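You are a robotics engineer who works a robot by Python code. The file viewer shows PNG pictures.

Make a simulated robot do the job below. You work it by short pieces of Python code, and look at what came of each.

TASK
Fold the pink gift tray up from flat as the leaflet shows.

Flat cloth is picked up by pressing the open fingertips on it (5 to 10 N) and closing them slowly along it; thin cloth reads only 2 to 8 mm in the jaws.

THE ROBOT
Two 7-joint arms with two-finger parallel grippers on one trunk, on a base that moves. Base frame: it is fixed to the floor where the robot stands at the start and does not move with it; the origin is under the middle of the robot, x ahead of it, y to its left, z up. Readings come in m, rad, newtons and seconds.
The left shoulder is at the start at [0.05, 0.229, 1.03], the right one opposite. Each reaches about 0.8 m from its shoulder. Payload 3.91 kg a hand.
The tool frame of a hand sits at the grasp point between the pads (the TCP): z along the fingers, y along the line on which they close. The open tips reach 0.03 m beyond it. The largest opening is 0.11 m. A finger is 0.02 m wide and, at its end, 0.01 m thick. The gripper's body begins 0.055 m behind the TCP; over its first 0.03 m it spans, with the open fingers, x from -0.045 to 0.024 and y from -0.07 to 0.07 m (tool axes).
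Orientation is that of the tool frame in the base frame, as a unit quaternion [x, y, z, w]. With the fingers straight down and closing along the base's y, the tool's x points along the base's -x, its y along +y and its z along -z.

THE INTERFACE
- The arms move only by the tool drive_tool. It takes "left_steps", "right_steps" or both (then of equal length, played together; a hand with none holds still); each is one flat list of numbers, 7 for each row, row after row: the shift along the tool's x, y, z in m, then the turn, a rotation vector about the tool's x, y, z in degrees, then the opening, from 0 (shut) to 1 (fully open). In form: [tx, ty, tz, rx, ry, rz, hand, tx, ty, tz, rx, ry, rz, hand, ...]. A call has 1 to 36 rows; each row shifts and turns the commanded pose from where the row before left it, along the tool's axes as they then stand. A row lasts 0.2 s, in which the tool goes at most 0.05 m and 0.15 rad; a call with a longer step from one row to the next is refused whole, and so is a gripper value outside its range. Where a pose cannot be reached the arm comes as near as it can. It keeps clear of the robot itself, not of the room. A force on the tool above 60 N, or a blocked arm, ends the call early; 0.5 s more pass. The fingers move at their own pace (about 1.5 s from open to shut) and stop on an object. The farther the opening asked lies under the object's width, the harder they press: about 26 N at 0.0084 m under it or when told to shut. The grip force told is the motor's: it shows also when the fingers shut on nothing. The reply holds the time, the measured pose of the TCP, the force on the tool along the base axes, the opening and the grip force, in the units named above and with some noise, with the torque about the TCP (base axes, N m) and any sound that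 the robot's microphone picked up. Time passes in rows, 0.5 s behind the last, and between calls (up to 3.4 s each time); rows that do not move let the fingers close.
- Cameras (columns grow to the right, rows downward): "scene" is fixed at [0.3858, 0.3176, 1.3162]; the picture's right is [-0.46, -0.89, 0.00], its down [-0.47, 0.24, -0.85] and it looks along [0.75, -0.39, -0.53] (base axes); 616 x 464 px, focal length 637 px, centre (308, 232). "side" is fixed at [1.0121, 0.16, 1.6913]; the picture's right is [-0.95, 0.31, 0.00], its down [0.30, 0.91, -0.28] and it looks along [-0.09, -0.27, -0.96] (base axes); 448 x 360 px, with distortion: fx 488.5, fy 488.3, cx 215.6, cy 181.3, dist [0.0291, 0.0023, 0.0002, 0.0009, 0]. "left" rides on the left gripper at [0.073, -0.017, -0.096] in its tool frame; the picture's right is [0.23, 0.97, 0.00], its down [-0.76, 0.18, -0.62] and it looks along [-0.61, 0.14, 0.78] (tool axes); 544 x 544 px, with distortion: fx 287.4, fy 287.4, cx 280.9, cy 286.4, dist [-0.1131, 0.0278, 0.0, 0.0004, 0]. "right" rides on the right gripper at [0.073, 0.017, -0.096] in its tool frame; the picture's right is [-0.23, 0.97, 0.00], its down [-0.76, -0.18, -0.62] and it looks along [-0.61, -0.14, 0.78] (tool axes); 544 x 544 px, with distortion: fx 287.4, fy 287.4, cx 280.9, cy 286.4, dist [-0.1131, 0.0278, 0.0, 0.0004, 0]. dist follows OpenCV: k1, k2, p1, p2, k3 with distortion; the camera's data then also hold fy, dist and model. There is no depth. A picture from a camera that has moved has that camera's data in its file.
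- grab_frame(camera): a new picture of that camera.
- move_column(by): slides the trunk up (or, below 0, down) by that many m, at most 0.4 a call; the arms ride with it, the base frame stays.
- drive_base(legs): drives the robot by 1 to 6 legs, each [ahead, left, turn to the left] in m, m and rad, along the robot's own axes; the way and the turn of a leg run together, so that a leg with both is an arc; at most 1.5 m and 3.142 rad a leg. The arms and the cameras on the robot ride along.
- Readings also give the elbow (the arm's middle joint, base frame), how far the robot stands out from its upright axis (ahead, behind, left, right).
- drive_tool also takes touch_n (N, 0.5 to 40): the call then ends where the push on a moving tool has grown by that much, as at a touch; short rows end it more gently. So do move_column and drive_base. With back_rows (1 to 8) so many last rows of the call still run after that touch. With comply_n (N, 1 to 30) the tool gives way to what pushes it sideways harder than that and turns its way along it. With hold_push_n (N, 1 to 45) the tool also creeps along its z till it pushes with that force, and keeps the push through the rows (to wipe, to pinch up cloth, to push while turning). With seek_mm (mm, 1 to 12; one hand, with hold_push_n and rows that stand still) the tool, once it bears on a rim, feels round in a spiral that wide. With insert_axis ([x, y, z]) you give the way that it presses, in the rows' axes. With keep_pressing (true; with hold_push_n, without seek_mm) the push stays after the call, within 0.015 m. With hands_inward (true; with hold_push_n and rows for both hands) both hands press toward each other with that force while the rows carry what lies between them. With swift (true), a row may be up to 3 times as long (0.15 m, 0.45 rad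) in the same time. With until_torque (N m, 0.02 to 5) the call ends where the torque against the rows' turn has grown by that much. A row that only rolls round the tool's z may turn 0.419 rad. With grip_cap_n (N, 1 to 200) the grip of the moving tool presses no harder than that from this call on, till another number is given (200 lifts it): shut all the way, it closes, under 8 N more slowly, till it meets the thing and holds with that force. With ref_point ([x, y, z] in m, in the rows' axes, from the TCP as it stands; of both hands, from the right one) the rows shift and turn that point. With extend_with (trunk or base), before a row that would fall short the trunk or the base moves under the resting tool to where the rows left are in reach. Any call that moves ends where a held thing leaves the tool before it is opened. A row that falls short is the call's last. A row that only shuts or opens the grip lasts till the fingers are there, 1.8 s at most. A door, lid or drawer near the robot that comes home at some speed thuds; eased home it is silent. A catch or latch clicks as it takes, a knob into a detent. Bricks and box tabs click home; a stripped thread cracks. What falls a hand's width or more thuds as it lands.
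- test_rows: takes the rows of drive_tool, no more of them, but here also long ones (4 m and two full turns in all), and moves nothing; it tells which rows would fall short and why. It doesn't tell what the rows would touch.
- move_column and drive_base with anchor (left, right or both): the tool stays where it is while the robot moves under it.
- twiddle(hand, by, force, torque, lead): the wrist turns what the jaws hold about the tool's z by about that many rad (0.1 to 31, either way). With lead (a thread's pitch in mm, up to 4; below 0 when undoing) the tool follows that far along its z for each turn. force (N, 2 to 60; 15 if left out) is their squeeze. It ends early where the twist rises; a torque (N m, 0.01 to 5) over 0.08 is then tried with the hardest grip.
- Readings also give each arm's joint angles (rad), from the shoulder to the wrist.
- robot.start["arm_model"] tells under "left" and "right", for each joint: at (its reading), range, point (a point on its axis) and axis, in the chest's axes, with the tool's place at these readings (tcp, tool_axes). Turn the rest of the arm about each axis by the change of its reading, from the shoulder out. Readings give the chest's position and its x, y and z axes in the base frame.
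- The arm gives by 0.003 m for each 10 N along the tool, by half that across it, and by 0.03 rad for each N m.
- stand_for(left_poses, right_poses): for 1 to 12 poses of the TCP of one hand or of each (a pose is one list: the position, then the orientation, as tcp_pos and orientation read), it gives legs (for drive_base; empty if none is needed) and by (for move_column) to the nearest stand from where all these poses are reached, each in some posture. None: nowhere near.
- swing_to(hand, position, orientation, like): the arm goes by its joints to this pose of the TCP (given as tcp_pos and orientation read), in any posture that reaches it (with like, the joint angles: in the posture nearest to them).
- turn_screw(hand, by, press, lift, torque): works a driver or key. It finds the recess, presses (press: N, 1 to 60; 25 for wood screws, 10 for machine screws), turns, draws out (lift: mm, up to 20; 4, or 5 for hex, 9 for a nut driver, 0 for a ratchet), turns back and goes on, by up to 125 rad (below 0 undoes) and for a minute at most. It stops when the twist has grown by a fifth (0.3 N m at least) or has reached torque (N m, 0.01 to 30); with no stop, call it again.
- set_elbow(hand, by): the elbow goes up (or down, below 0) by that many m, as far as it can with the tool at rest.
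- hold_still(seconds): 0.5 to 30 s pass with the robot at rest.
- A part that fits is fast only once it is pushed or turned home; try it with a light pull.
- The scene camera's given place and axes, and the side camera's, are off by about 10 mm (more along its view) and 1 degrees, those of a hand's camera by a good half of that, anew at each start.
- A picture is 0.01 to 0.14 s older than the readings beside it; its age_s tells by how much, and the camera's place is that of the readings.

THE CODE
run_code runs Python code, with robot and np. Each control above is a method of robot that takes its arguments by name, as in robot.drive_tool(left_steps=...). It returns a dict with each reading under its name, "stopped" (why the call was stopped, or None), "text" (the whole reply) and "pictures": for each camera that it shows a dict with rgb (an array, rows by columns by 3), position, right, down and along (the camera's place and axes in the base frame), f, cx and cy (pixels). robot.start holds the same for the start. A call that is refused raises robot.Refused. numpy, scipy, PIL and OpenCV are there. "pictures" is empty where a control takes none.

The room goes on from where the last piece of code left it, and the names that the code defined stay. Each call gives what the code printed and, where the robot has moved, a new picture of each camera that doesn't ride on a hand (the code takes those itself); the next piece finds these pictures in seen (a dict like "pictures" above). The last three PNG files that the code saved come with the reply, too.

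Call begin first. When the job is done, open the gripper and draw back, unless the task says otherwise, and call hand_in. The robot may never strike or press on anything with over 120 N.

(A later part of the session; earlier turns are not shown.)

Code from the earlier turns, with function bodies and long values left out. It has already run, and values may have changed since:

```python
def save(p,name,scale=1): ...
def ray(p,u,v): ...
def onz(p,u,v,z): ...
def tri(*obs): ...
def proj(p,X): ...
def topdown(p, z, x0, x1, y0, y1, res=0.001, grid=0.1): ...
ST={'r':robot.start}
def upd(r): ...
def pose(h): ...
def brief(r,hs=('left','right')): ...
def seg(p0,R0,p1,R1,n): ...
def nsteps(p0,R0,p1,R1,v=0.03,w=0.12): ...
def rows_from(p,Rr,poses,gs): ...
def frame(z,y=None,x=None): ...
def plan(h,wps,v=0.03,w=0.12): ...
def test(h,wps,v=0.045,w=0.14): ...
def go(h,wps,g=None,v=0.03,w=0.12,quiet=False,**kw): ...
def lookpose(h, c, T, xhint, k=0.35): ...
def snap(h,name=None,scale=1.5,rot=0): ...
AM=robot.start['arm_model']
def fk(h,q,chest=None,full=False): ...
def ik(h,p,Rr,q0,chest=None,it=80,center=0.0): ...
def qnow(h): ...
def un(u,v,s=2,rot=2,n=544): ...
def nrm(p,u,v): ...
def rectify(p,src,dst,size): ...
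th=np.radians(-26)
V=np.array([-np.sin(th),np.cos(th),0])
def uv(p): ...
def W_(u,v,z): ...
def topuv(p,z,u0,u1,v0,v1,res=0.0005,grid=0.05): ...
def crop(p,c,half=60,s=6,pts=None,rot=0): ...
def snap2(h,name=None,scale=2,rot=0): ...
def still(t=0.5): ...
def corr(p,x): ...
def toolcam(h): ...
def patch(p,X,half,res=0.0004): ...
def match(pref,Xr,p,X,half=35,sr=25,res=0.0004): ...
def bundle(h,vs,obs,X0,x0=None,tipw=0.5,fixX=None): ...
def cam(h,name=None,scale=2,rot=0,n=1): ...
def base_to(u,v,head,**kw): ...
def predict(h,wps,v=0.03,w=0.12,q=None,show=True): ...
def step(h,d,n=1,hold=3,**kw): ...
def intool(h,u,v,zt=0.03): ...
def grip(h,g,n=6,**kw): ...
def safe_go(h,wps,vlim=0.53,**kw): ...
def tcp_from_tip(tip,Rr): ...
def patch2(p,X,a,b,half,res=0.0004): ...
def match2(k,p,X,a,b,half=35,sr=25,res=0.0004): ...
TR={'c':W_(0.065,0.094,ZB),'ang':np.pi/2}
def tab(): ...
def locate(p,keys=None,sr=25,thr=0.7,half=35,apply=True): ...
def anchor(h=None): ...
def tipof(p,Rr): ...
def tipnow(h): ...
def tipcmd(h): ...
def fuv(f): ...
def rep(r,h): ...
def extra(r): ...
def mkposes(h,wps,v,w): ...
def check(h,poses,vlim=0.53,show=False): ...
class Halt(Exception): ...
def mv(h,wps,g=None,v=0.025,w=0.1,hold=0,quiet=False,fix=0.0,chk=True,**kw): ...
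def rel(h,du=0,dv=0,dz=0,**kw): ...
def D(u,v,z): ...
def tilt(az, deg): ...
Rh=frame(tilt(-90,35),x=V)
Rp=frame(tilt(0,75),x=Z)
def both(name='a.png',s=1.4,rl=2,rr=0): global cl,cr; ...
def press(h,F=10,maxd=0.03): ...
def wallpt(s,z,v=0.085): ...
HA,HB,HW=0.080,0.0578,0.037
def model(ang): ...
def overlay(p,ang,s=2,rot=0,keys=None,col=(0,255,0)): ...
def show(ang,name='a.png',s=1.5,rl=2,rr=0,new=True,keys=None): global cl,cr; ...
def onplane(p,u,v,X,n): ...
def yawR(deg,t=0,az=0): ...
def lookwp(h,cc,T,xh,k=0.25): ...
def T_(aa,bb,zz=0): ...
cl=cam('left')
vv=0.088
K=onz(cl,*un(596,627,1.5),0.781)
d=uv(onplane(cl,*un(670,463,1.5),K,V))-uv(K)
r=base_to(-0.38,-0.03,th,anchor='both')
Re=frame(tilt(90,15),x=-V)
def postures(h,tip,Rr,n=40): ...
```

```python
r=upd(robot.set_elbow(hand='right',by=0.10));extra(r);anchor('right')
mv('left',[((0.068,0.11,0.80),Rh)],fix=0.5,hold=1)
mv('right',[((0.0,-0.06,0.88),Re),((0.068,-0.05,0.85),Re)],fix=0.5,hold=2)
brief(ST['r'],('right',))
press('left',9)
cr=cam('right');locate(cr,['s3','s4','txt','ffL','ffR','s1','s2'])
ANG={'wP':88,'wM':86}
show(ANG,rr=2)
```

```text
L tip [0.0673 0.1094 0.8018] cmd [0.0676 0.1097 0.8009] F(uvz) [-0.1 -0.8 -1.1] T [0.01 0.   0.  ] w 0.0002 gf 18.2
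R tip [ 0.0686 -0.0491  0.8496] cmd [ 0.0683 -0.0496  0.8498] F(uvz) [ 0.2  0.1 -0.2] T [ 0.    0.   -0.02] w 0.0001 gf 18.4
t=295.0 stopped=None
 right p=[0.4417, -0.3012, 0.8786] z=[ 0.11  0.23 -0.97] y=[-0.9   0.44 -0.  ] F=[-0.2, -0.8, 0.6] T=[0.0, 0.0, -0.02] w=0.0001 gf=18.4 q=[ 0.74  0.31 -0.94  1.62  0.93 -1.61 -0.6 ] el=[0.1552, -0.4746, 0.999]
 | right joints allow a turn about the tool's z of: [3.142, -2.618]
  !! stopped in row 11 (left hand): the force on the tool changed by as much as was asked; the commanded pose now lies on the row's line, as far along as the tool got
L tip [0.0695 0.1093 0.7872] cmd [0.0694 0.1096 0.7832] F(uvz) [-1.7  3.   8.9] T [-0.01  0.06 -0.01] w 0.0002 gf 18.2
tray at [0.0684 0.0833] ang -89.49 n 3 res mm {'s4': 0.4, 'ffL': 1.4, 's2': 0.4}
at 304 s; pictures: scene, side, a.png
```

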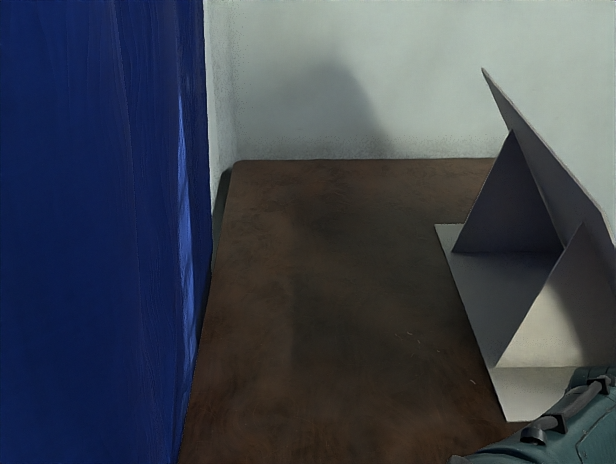

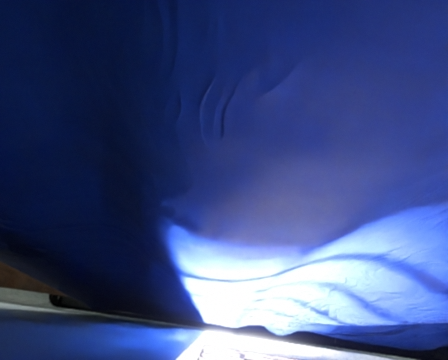

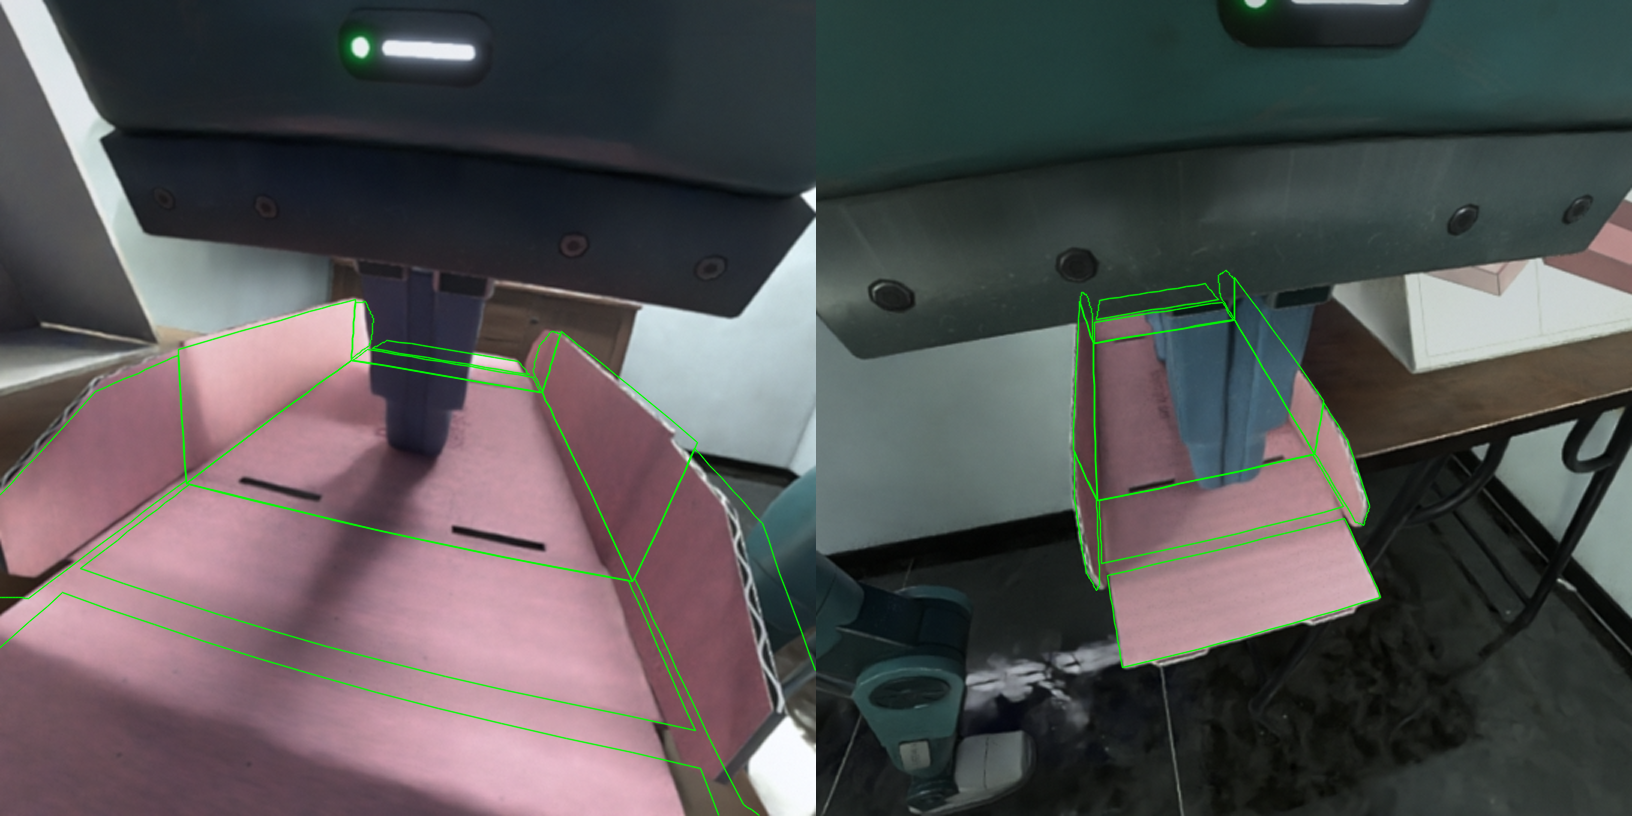

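```python
def earpt(sa,sb,e,z=0.010,t=0.002):
    e_=np.radians(e)
    d=np.array([np.cos(e_),-np.sin(e_)]);n=np.array([np.sin(e_),np.cos(e_)])  # (outward along a, outward along b)
    if e<=90: r=np.interp(e,[0,90],[0.033,0.043]);cn=r*d+t*n+np.array([0.01,0.01])
    else: r=np.interp(e,[90,120,150],[0.023,0.031,0.033]);cn=r*d+t*n+np.array([0.01,-0.01])
    return T_(sa*(HA+cn[0]),sb*(HB+cn[1]),z)
def ear_start(h,sa,sb):
    p0=T_(sa*(HA+0.043),sb*(HB+0.022),0.010)
    mv(h,[(p0+[0,0,0.05],None)],fix=0.5,quiet=True,hold=1)
    mv(h,[(p0,None)],v=0.01,fix=0.5,hold=1)
def ear_sweep(h,sa,sb,e0,e1,step=7.5):
    es=np.linspace(e0,e1,int(np.ceil(abs(e1-e0)/step))+1)
    return mv(h,[(earpt(sa,sb,e),None) for e in es],v=0.005,hold=3)
ear_start('right',1,-1)
ear_sweep('right',1,-1,0,45)
show(dict(ANG,eFM=45),'a.png',rr=2)
ear_sweep('right',1,-1,45,90)
show(dict(ANG,eFM=90),'b.png',rr=2)
```

```text
R tip [-0.0118 -0.0409  0.7913] cmd [-0.0111 -0.0406  0.7912] F(uvz) [-1.   0.4  0. ] T [-0.02 -0.01  0.  ] w 0.0001 gf 17.7
R tip [ 0.0269 -0.0348  0.791 ] cmd [ 0.0271 -0.0353  0.791 ] F(uvz) [-0.2 -0.3 -0.1] T [-0.    0.01  0.01] w 0.0001 gf 18.3
R tip [ 0.0433 -0.0082  0.7906] cmd [ 0.0444 -0.0089  0.791 ] F(uvz) [ 0.1 -0.5 -0.1] T [-0.01 -0.02  0.  ] w 0.0001 gf 18.5
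at 313 s; pictures: scene, side, a.png, b.png
```

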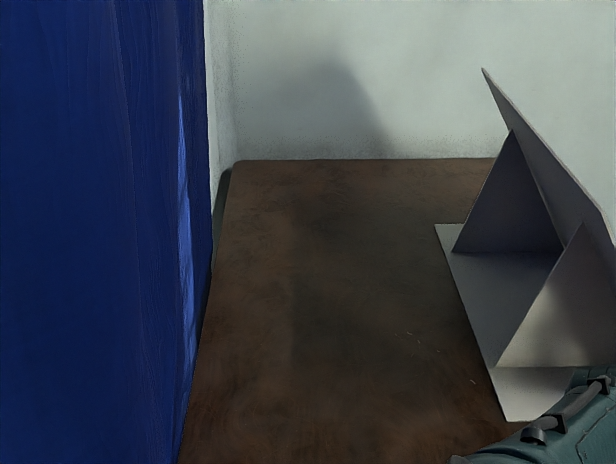

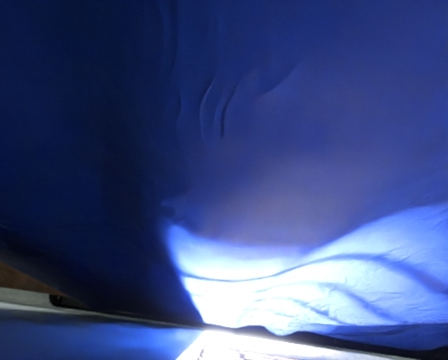

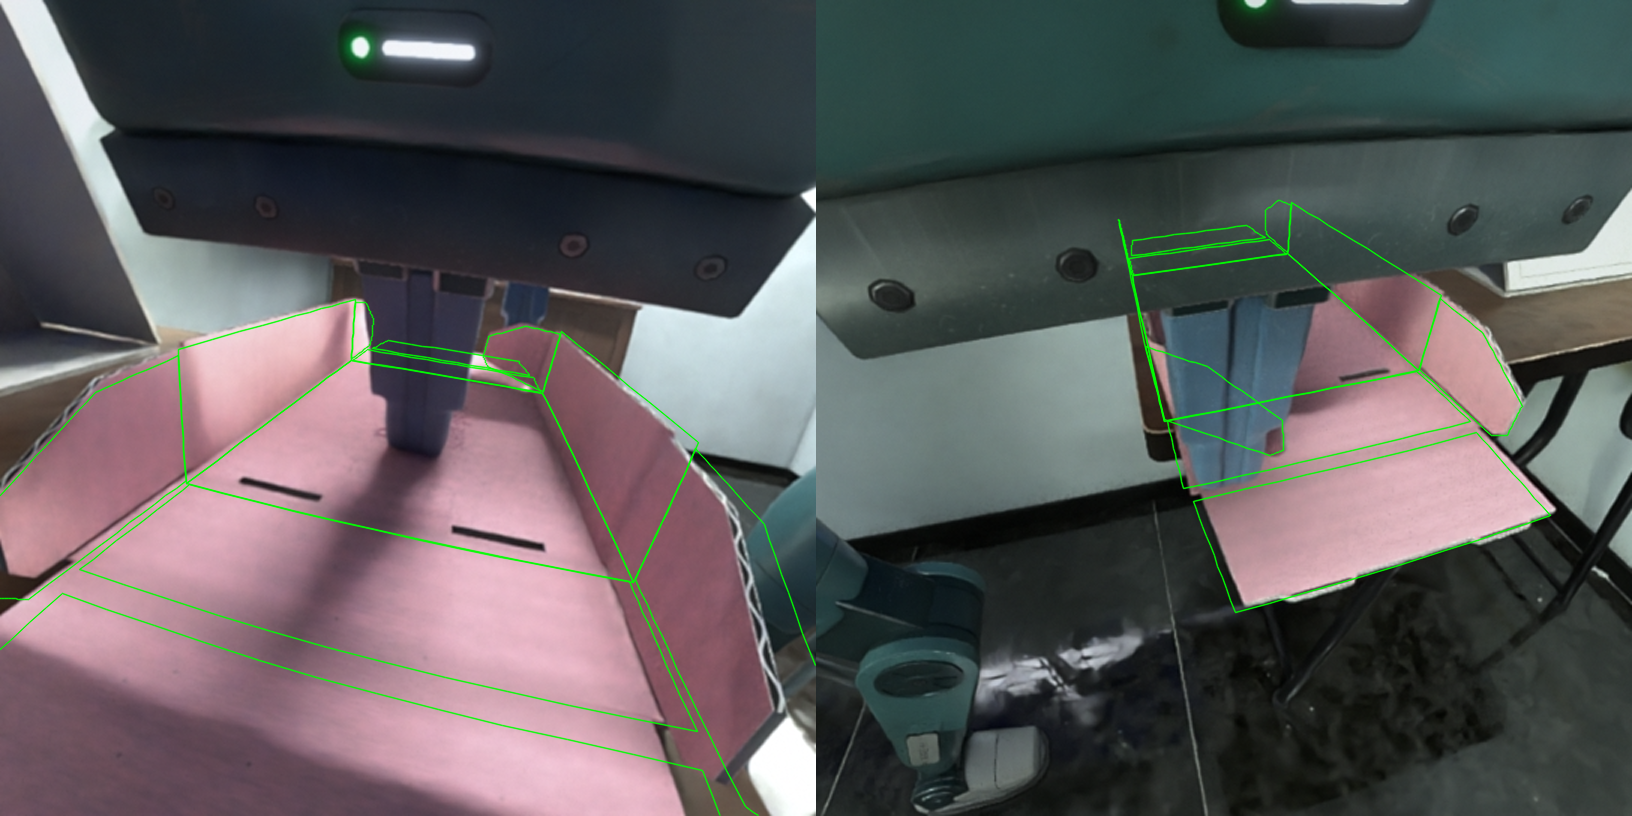

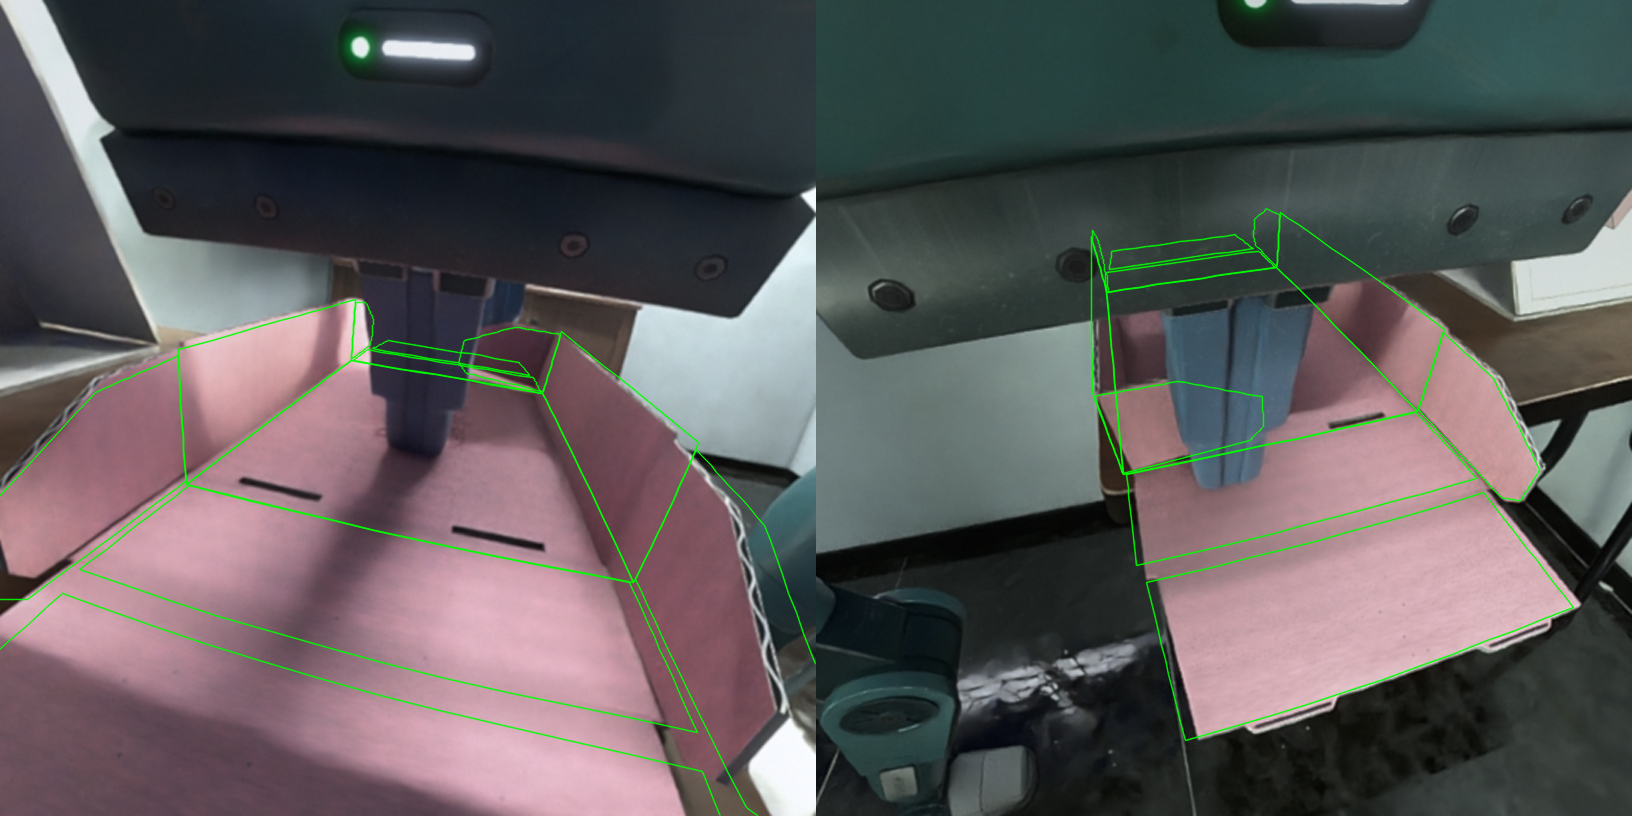

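```python
def ear_leave(h,sa,sb):
    p=tipcmd(h);q=T_(sa*(HA+0.035),sb*0.022,0.012)
    mv(h,[(q,None)],v=0.006,quiet=True)
    mv(h,[(T_(sa*(HA+0.035),sb*0.022,0.06),None)],v=0.015,hold=2,fix=0.5)
ear_sweep('right',1,-1,90,130)
ear_leave('right',1,-1)
mv('right',[(T_(HA+0.02,0.02,0.085),None)],hold=2,fix=0.5)
show(dict(ANG,eFM=90),'b.png',rr=2)
```

```text
R tip [0.0463 0.0117 0.7902] cmd [0.0468 0.0119 0.791 ] F(uvz) [ 0.3 -0.5  0.3] T [ 0.05 -0.01 -0.04] w 0.0001 gf 18.0
R tip [ 0.0477 -0.0308  0.842 ] cmd [ 0.0475 -0.0313  0.8415] F(uvz) [-0.   0.2  0.3] T [ 0.07 -0.01  0.  ] w 0.0001 gf 17.8
R tip [ 0.0886 -0.0175  0.8666] cmd [ 0.089  -0.017   0.8663] F(uvz) [ 0.5  0.2 -0.1] T [-0.02 -0.01  0.01] w 0.0001 gf 17.8
at 320 s; pictures: scene, side, b.png
```

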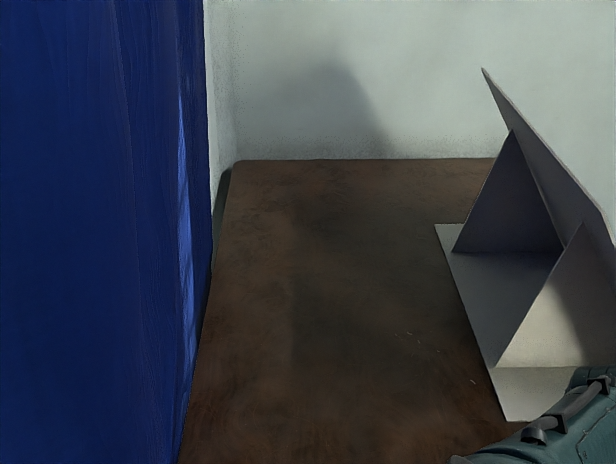

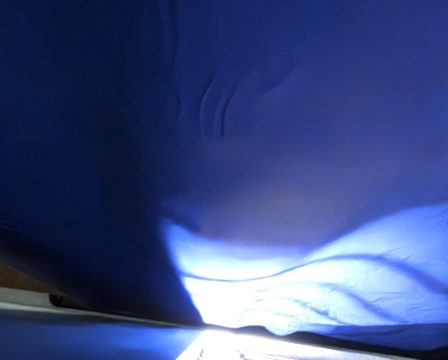

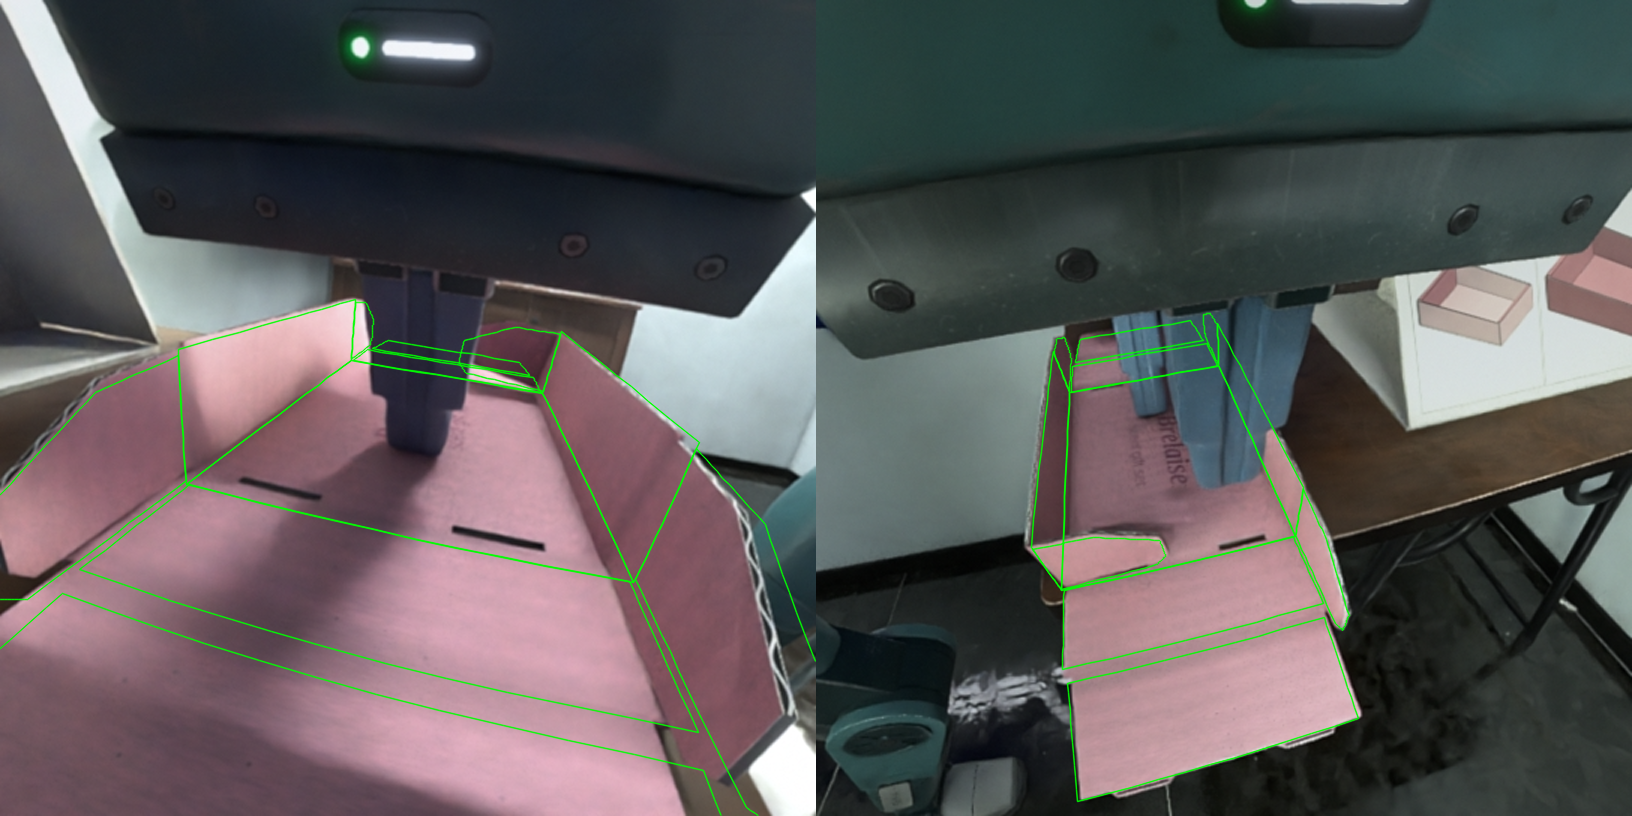

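```python
ear_start('right',1,1)
ear_sweep('right',1,1,0,90)
ear_sweep('right',1,1,90,130)
ear_leave('right',1,1)
mv('right',[(T_(HA+0.0,0.0,0.085),None)],hold=2,fix=0.5)
ANG.update(eFM=90,eFP=90,wM=84,wP=87)
show(ANG,'b.png',rr=2)
```

```text
R tip [ 0.1508 -0.0394  0.7915] cmd [ 0.15   -0.0392  0.7913] F(uvz) [-0.2 -0.1 -0.6] T [0.   0.   0.04] w 0.0001 gf 18.3
R tip [ 0.0939 -0.0094  0.7897] cmd [ 0.094  -0.0085  0.791 ] F(uvz) [ 0.2 -0.1  0.1] T [-0.02  0.    0.  ] w 0.0001 gf 18.3
R tip [0.0921 0.0121 0.7909] cmd [0.0913 0.0123 0.791 ] F(uvz) [-0.6 -0.2  0.4] T [0.04 0.05 0.  ] w 0.0001 gf 18.7
R tip [ 0.0899 -0.0344  0.8419] cmd [ 0.0907 -0.0329  0.8415] F(uvz) [-0.3  0.1  0. ] T [ 0.01 -0.02  0.  ] w 0.0001 gf 18.9
R tip [0.0693 0.0012 0.8663] cmd [0.0692 0.0022 0.8662] F(uvz) [-0.3  0.4 -0.5] T [-0.05 -0.01  0.  ] w 0.0001 gf 17.9
at 334 s; pictures: scene, side, b.png
```

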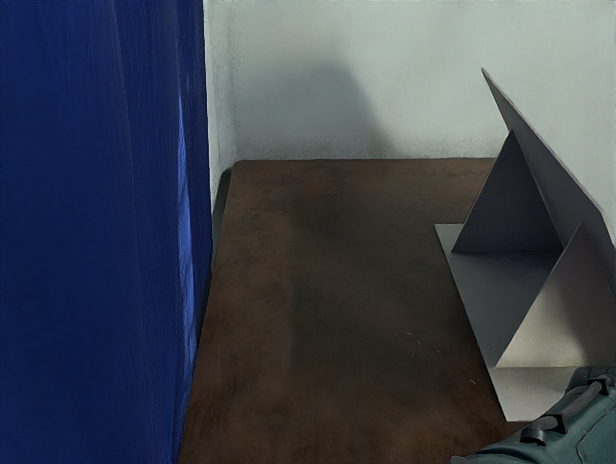

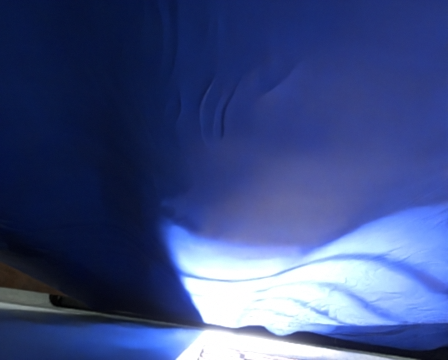

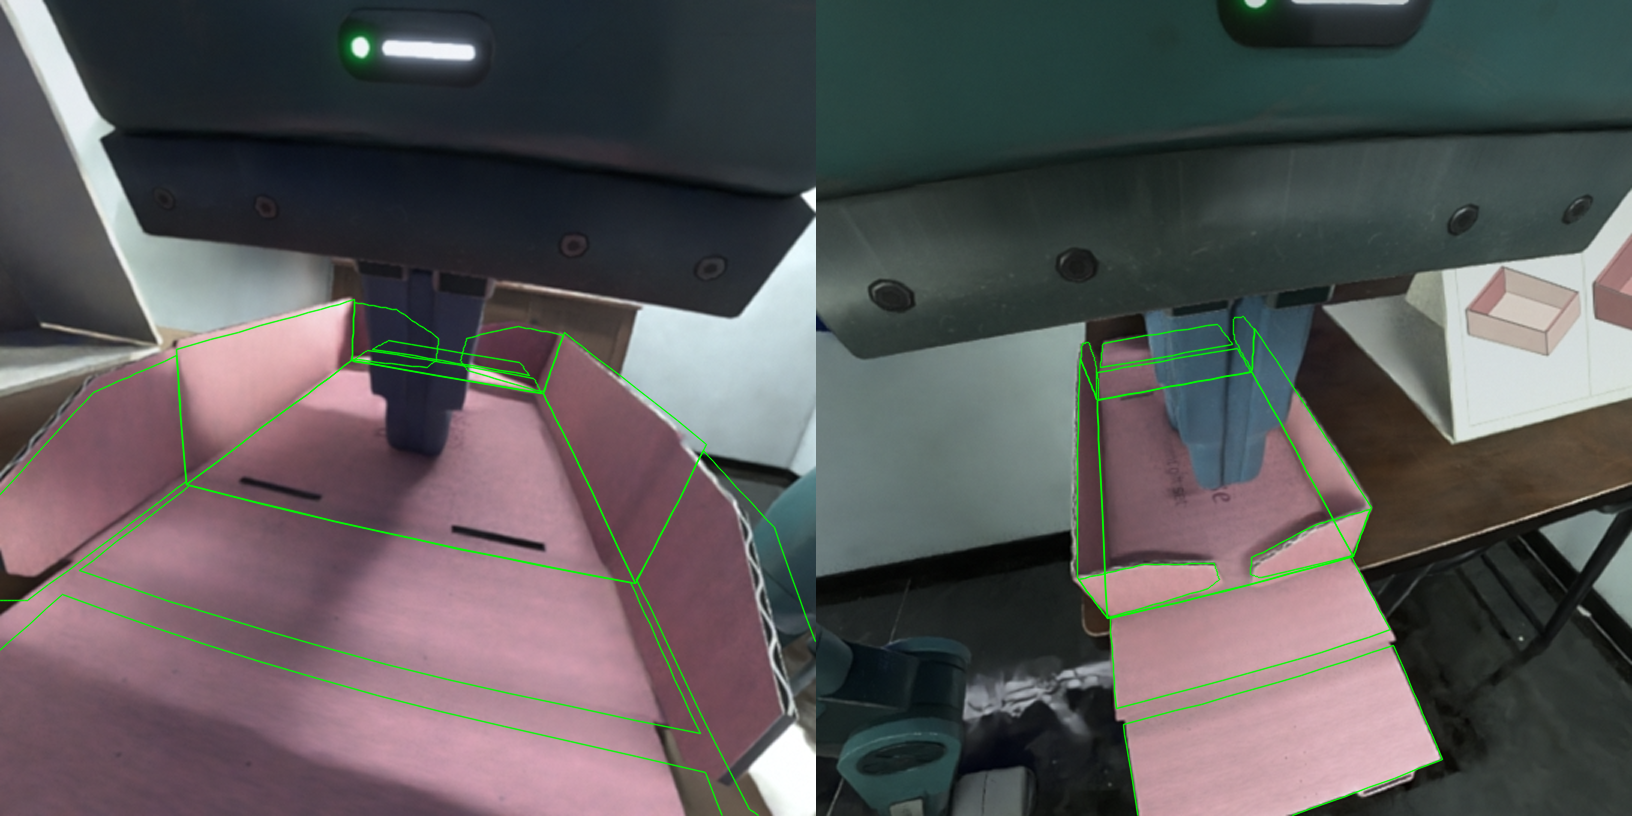

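```python
RhR=frame(tilt(90,35),x=-V);ReL=frame(tilt(-90,15),x=V)
rel('left',dz=0.02,v=0.005,fix=1.0,hold=1)
mv('left',[(T_(-HA-0.03,0,0.085),ReL)],fix=0.5)
mv('right',[(T_(0.03,0,0.06),RhR),(T_(0.022,0,0.02),RhR)],fix=0.5,hold=1)
press('right',9)
cl=cam('left');locate(cl,['s1','s2','txt','s3','s4'],apply=False)
cr=cam('right');locate(cr,['s1','s2','txt','s3','s4'],apply=False)
show(ANG,'b.png',rr=2)
```

```text
L tip [0.0705 0.1103 0.8026] cmd [0.0705 0.1103 0.8026] F(uvz) [ 0.  -0.5  0. ] T [-0.    0.01  0.  ] w 0.0002 gf 18.1
L tip [0.0655 0.1932 0.8664] cmd [0.0665 0.1933 0.8662] F(uvz) [ 0.8 -0.4 -0.4] T [ 0.05 -0.04 -0.02] w 0.0002 gf 18.3
R tip [0.0692 0.0658 0.8018] cmd [0.0689 0.0636 0.8014] F(uvz) [-0.  -0.4  0.3] T [0.   0.   0.03] w 0.0001 gf 18.7
  !! stopped in row 11 (right hand): the force on the tool changed by as much as was asked; the commanded pose now lies on the row's line, as far along as the tool got
R tip [0.0689 0.0629 0.787 ] cmd [0.0684 0.0614 0.7836] F(uvz) [-1.8 -0.6  9.1] T [0.05 0.05 0.  ] w 0.0001 gf 18.5
tray at [0.0716 0.08  ] ang -89.64 n 2 res mm {'s1': 0.2, 's2': 0.2}
tray at [0.0698 0.088 ] ang -89.26 n 2 res mm {'s2': 1.8, 's4': 1.8}
at 347 s; pictures: scene, side, b.png
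```

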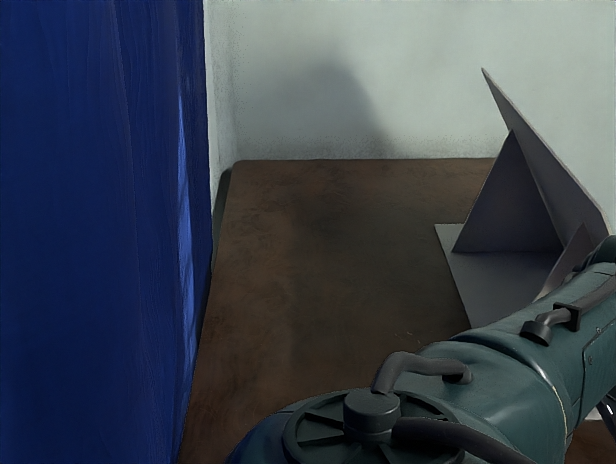

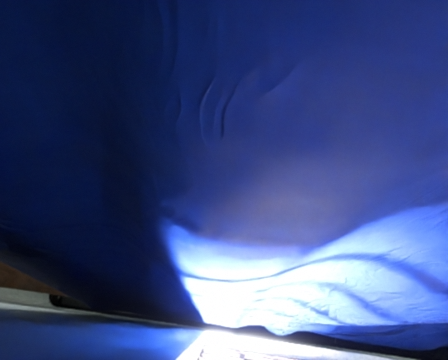

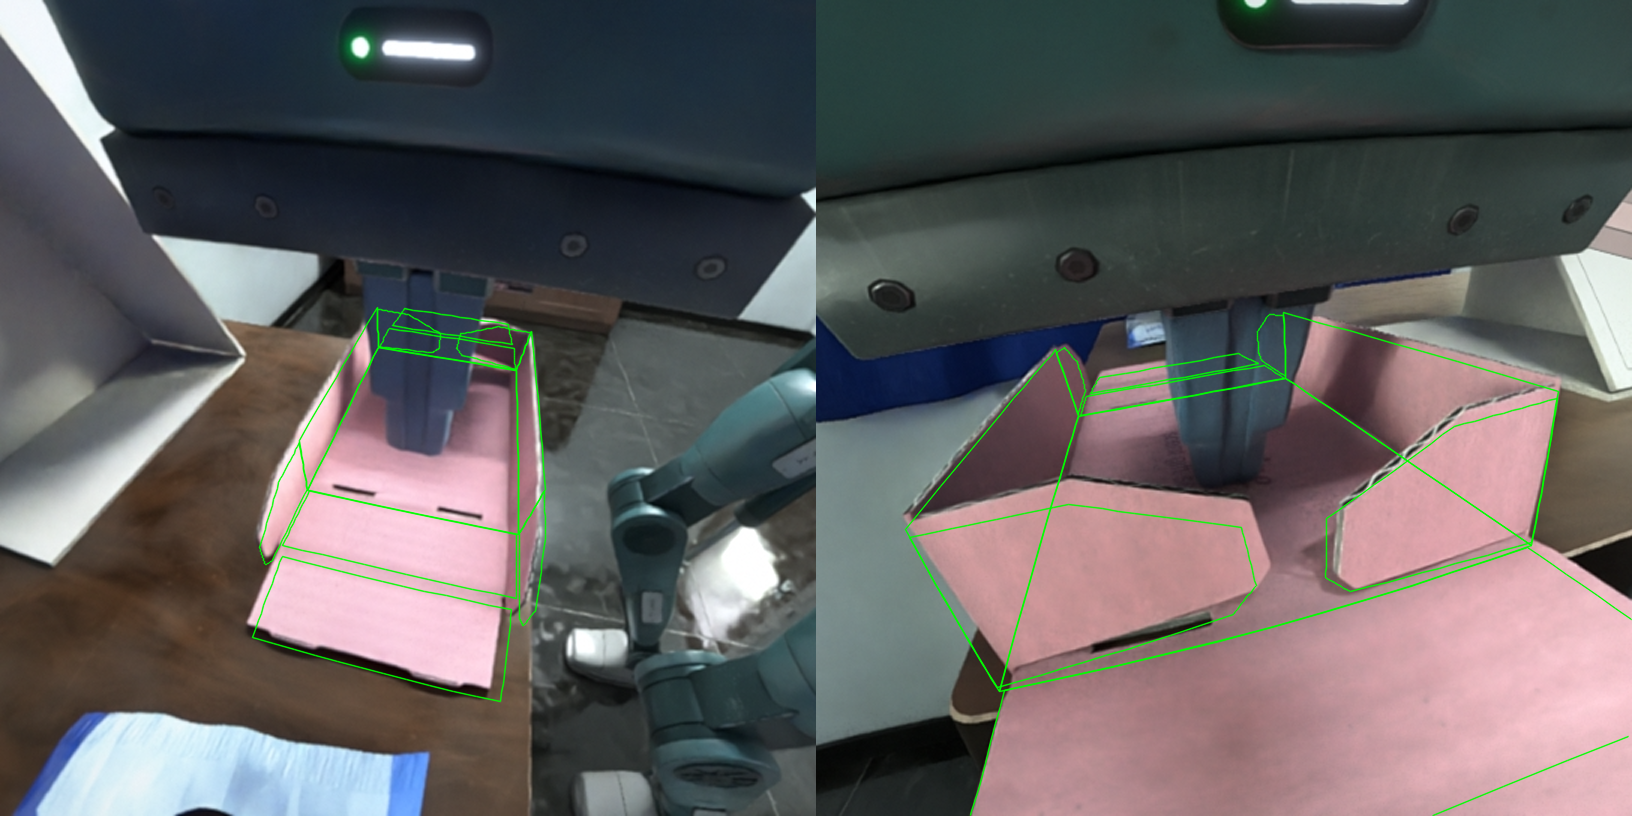

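```python
ZB=0.782
TR['c']=W_(0.070,0.082,ZB)
locate(cl,['s1','s2'])
ear_start('left',-1,-1)
ear_sweep('left',-1,-1,0,12,step=3)
show(dict(ANG,eNM=12),'a.png',rr=2)
```

```text
tray at [0.0717 0.0808] ang -89.61 n 2 res mm {'s1': 0.3, 's2': 0.3}
L tip [-0.0107  0.2016  0.7904] cmd [-0.0098  0.2024  0.7912] F(uvz) [0.3 1.2 0.4] T [-0.01 -0.03  0.03] w 0.0002 gf 18.1
L tip [0.0083 0.2051 0.7922] cmd [0.0082 0.2044 0.792 ] F(uvz) [-0.   0.1  0.2] T [-0.02  0.01 -0.01] w 0.0002 gf 18.2
at 353 s; pictures: scene, side, a.png
```

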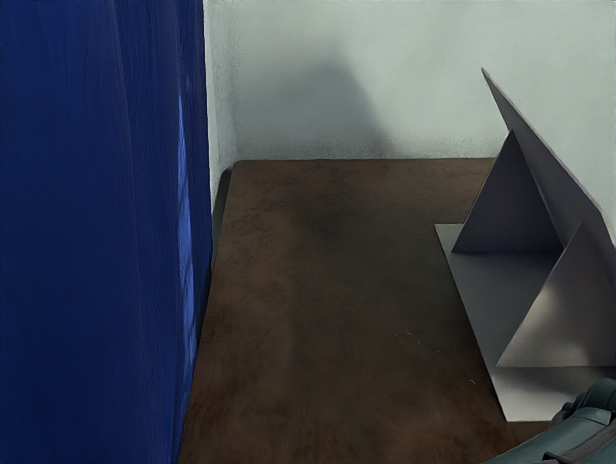

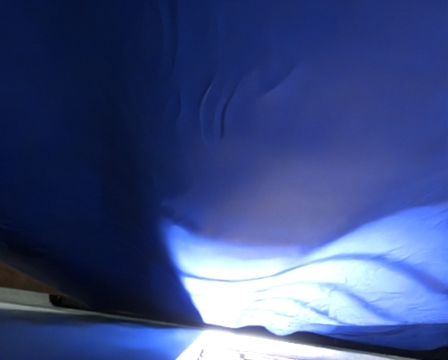

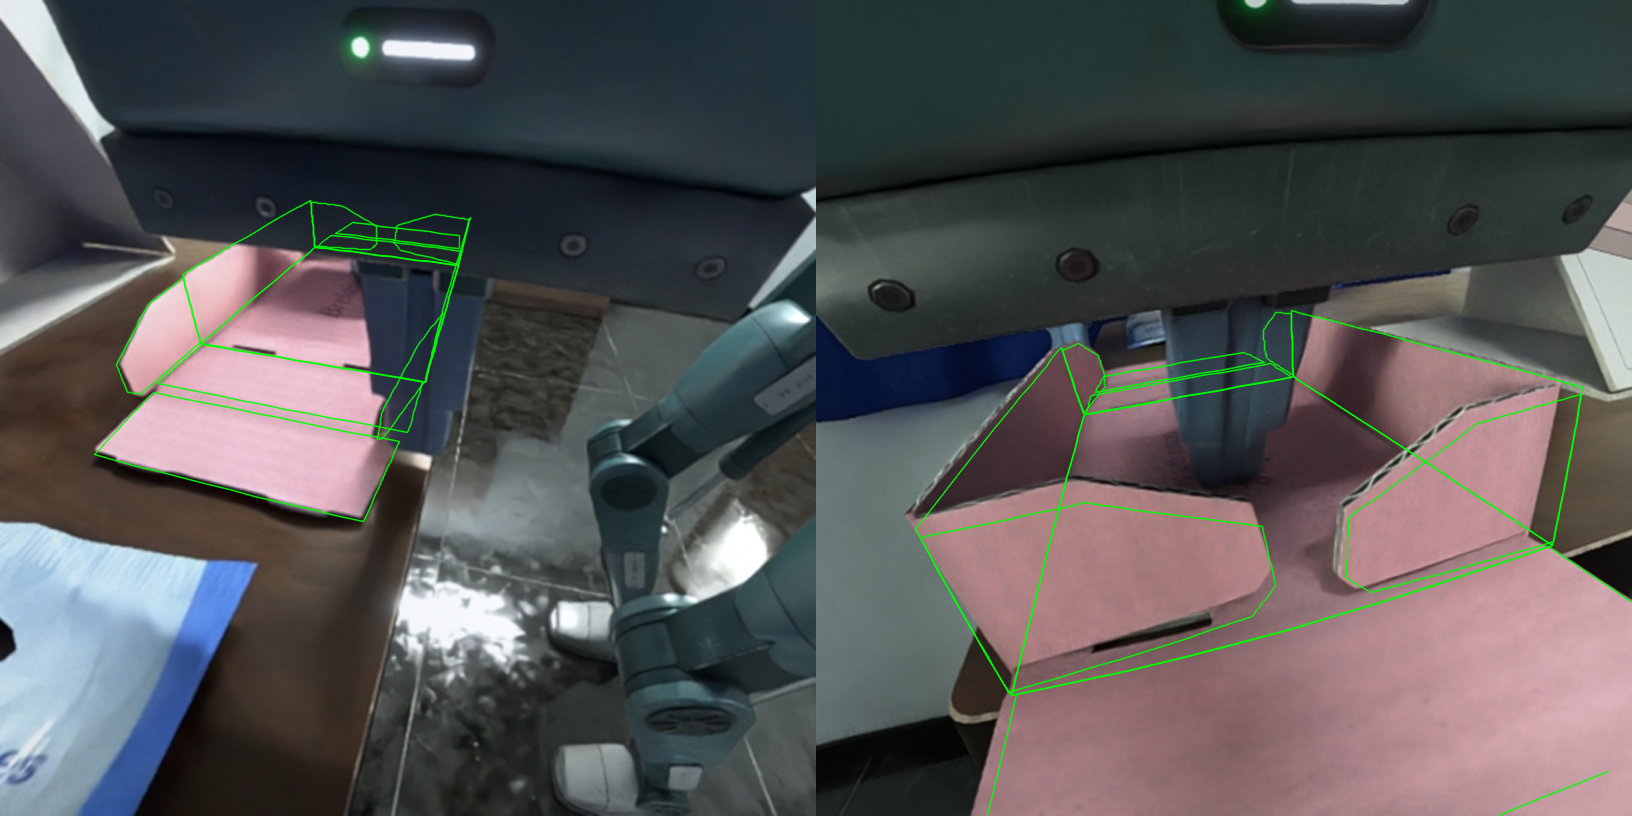

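```python
def guard(r,h,lim=3):
    if np.linalg.norm(r[h+'_mean force'])>lim: raise Halt('force')
guard(ear_sweep('left',-1,-1,12,35),'left')
guard(ear_sweep('left',-1,-1,35,90),'left')
ear_sweep('left',-1,-1,90,130)
ear_leave('left',-1,-1)
ReL2=frame(tilt(-72,16),x=V)
mv('left',[(None,ReL2)],quiet=True)
ear_start('left',-1,1)
guard(ear_sweep('left',-1,1,0,12,step=3),'left')
guard(ear_sweep('left',-1,1,12,35),'left')
mv('left',[(None,ReL)],quiet=True)
guard(ear_sweep('left',-1,1,35,90),'left')
ear_sweep('left',-1,1,90,130)
ear_leave('left',-1,1)
mv('left',[(T_(-HA,0.0,0.085),None)],hold=2,fix=0.5)
ANG.update(eNM=90,eNP=90)
show(ANG,'b.png',rr=2)
```

```text
L tip [0.0216 0.2027 0.7931] cmd [0.0226 0.2018 0.792 ] F(uvz) [-0.6 -0.1 -0.6] T [0.   0.01 0.01] w 0.0002 gf 17.7
L tip [0.0476 0.1734 0.7928] cmd [0.0462 0.1726 0.792 ] F(uvz) [0.3 0.6 0. ] T [-0.01  0.02 -0.03] w 0.0002 gf 18.3
L tip [0.0494 0.1525 0.7933] cmd [0.0489 0.1518 0.792 ] F(uvz) [0.2 0.4 0.4] T [-0.01 -0.02  0.01] w 0.0002 gf 18.1
L tip [0.0492 0.1956 0.8444] cmd [0.049  0.1956 0.8432] F(uvz) [-0.3  0.2 -0.4] T [ 0.01 -0.04  0.02] w 0.0002 gf 17.9
L tip [0.1525 0.2028 0.7909] cmd [0.1515 0.2035 0.7914] F(uvz) [ 0.1  0.3 -0.1] T [-0.01  0.    0.02] w 0.0002 gf 17.7
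L tip [0.1333 0.2052 0.7933] cmd [0.1334 0.2052 0.792 ] F(uvz) [0.1 0.2 0.2] T [ 0.01 -0.03 -0.01] w 0.0002 gf 18.0
L tip [0.1192 0.2022 0.7928] cmd [0.1191 0.2025 0.792 ] F(uvz) [ 0.4 -0.1  0.3] T [ 0.04 -0.01 -0.01] w 0.0002 gf 17.9
L tip [0.0952 0.1724 0.7925] cmd [0.0958 0.173  0.792 ] F(uvz) [-0.1  0.3 -0.4] T [-0.01 -0.02  0.01] w 0.0002 gf 18.3
L tip [0.0935 0.1534 0.7921] cmd [0.0934 0.1521 0.792 ] F(uvz) [-0.4  0.2  0.1] T [-0.04  0.   -0.04] w 0.0002 gf 18.0
L tip [0.0895 0.1971 0.8415] cmd [0.0912 0.1965 0.8418] F(uvz) [-0.2  0.2 -0.5] T [ 0.02 -0.   -0.02] w 0.0002 gf 18.5
L tip [0.0701 0.1593 0.8678] cmd [0.0706 0.16   0.8674] F(uvz) [-0.2 -0.4  0.2] T [-0.    0.01  0.04] w 0.0002 gf 18.3
at 381 s; pictures: scene, side, b.png
```

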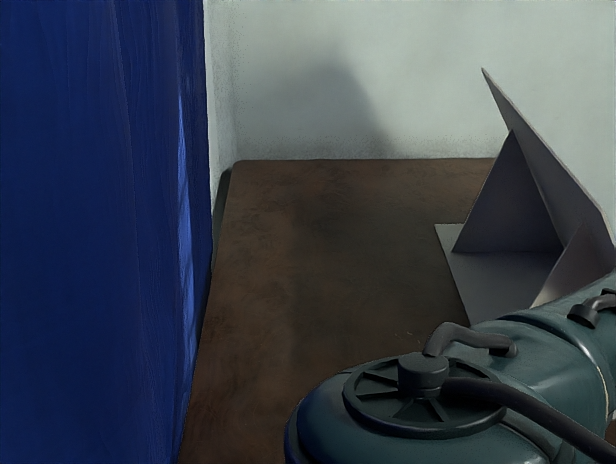

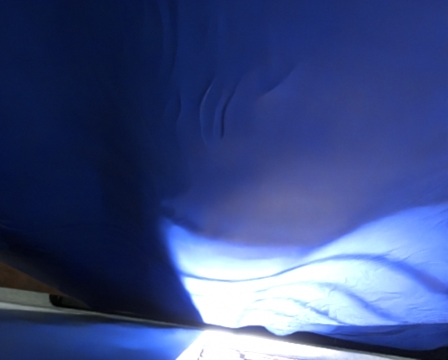

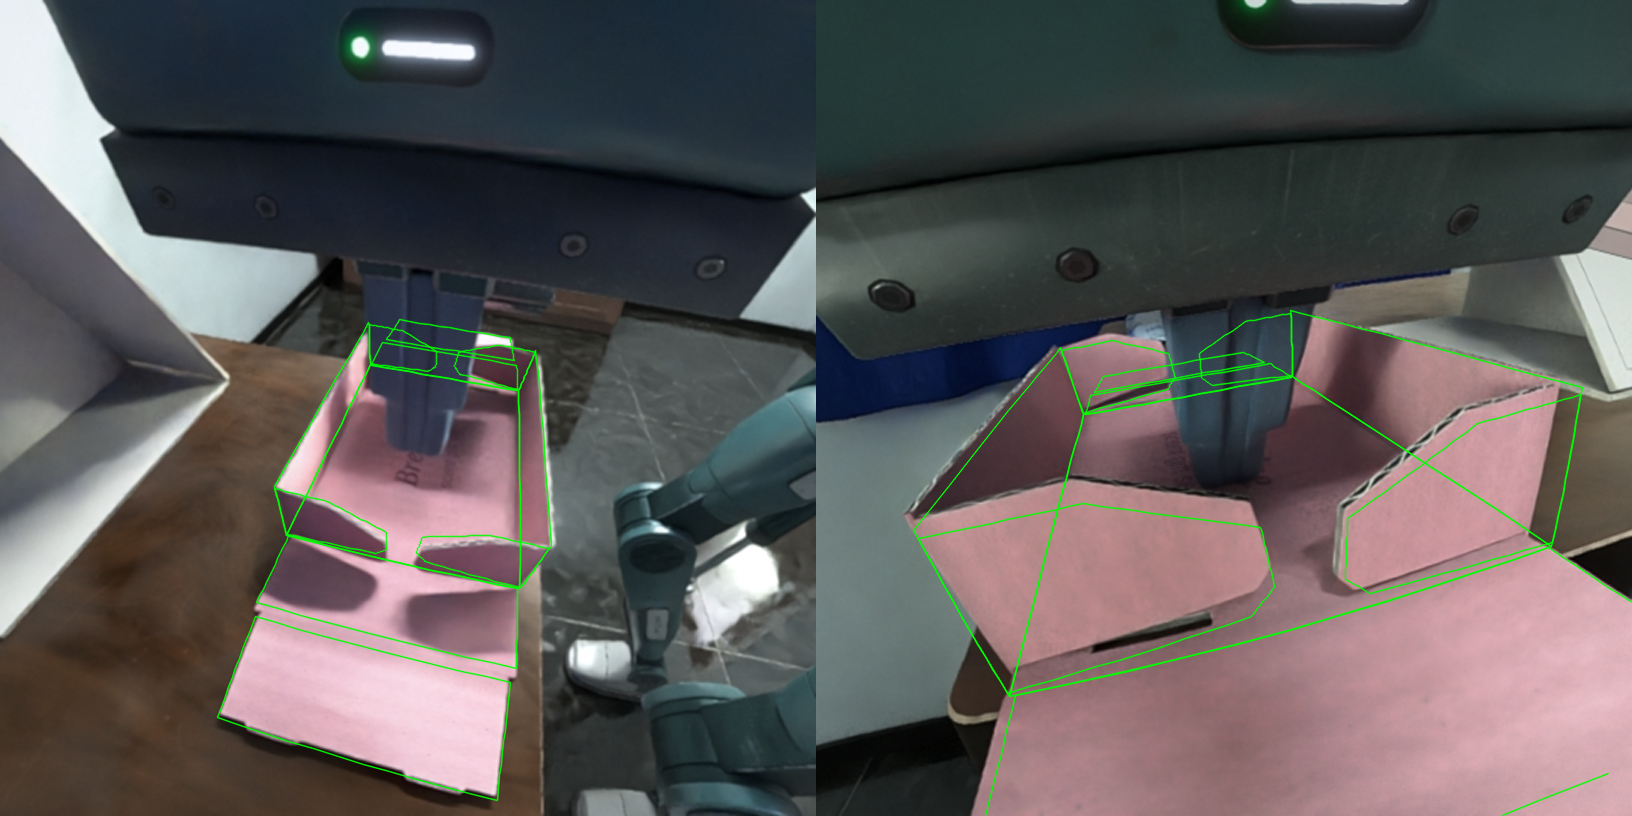

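```python
rel('right',dz=0.02,v=0.005,fix=1.0,hold=1)
mv('right',[(T_(0.03,0,0.07),None),(T_(0.10,0,0.085),Re)],fix=0.5,hold=1)
r=upd(robot.move_column(by=-0.05,anchor='both'));extra(r);anchor()
still();cr=cam('right');locate(cr,['s3','s4','ffL','ffR','txt'],thr=0.6)
show(ANG,'a.png',rr=2)
RpR=frame(tilt(90,75),x=-V)
mv('right',[(T_(0.21,0,0.06),RhR),(T_(0.21,0,-0.03),RpR)],fix=0.5,hold=1)
mv('left',[(T_(-0.01,0,0.07),Rh),(T_(0.015,0,0.02),Rh)],fix=0.5,hold=1)
press('left',14)
brief(ST['r'])
show(ANG,'b.png',rr=2)
```

```text
R tip [0.0694 0.0631 0.8037] cmd [0.0694 0.0631 0.8037] F(uvz) [-0.4  0.6 -1.2] T [-0.02  0.    0.01] w 0.0001 gf 17.6
R tip [ 0.0712 -0.0197  0.8656] cmd [ 0.0717 -0.0195  0.8663] F(uvz) [-0.1  0.5 -0.8] T [-0.03 -0.04 -0.01] w 0.0001 gf 18.1
tray at [0.0805 0.0813] ang -93.44 n 4 res mm {'s3': 3.4, 's4': 3.1, 'ffL': 7.3, 'ffR': 1.1}
R tip [ 0.0664 -0.1261  0.7513] cmd [ 0.0671 -0.1272  0.7517] F(uvz) [ 0.2 -0.6 -0.2] T [ 0.01  0.   -0.02] w 0.0001 gf 18.3
L tip [0.0791 0.0661 0.8018] cmd [0.0793 0.0662 0.8019] F(uvz) [ 0.3 -0.3  0.8] T [-0.04 -0.01 -0.02] w 0.0002 gf 17.8
  !! stopped in row 14 (left hand): the force on the tool changed by as much as was asked; the commanded pose now lies on the row's line, as far along as the tool got
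L tip [0.08   0.0662 0.787 ] cmd [0.0788 0.0667 0.7827] F(uvz) [-3.7  2.4 13.3] T [-0.06  0.15 -0.02] w 0.0002 gf 18.0
t=402.6 stopped=None
 left p=[0.5135, -0.18, 0.8115] z=[-0.25 -0.52 -0.82] y=[ 0.9  -0.44  0.  ] F=[-2.4, 3.5, 13.6] T=[0.01, 0.16, -0.02] w=0.0002 gf=18.0 q=[ 1.02  0.77 -1.43  1.61  1.66 -0.91 -0.92] el=[0.4711, 0.197, 1.04]
 right p=[0.397, -0.3881, 0.7581] z=[ 0.42  0.87 -0.26] y=[-0.9   0.44  0.  ] F=[-1.0, -0.3, -0.1] T=[0.04, 0.0, 0.01] w=0.0001 gf=17.8 q=[ 0.31  0.39 -0.36  1.13  1.82 -1.39 -1.76] el=[0.0455, -0.4568, 0.8931]
 | left joints allow a turn about the tool's z of: [2.094, -4.538]
at 403 s; pictures: scene, side, a.png, b.png
```

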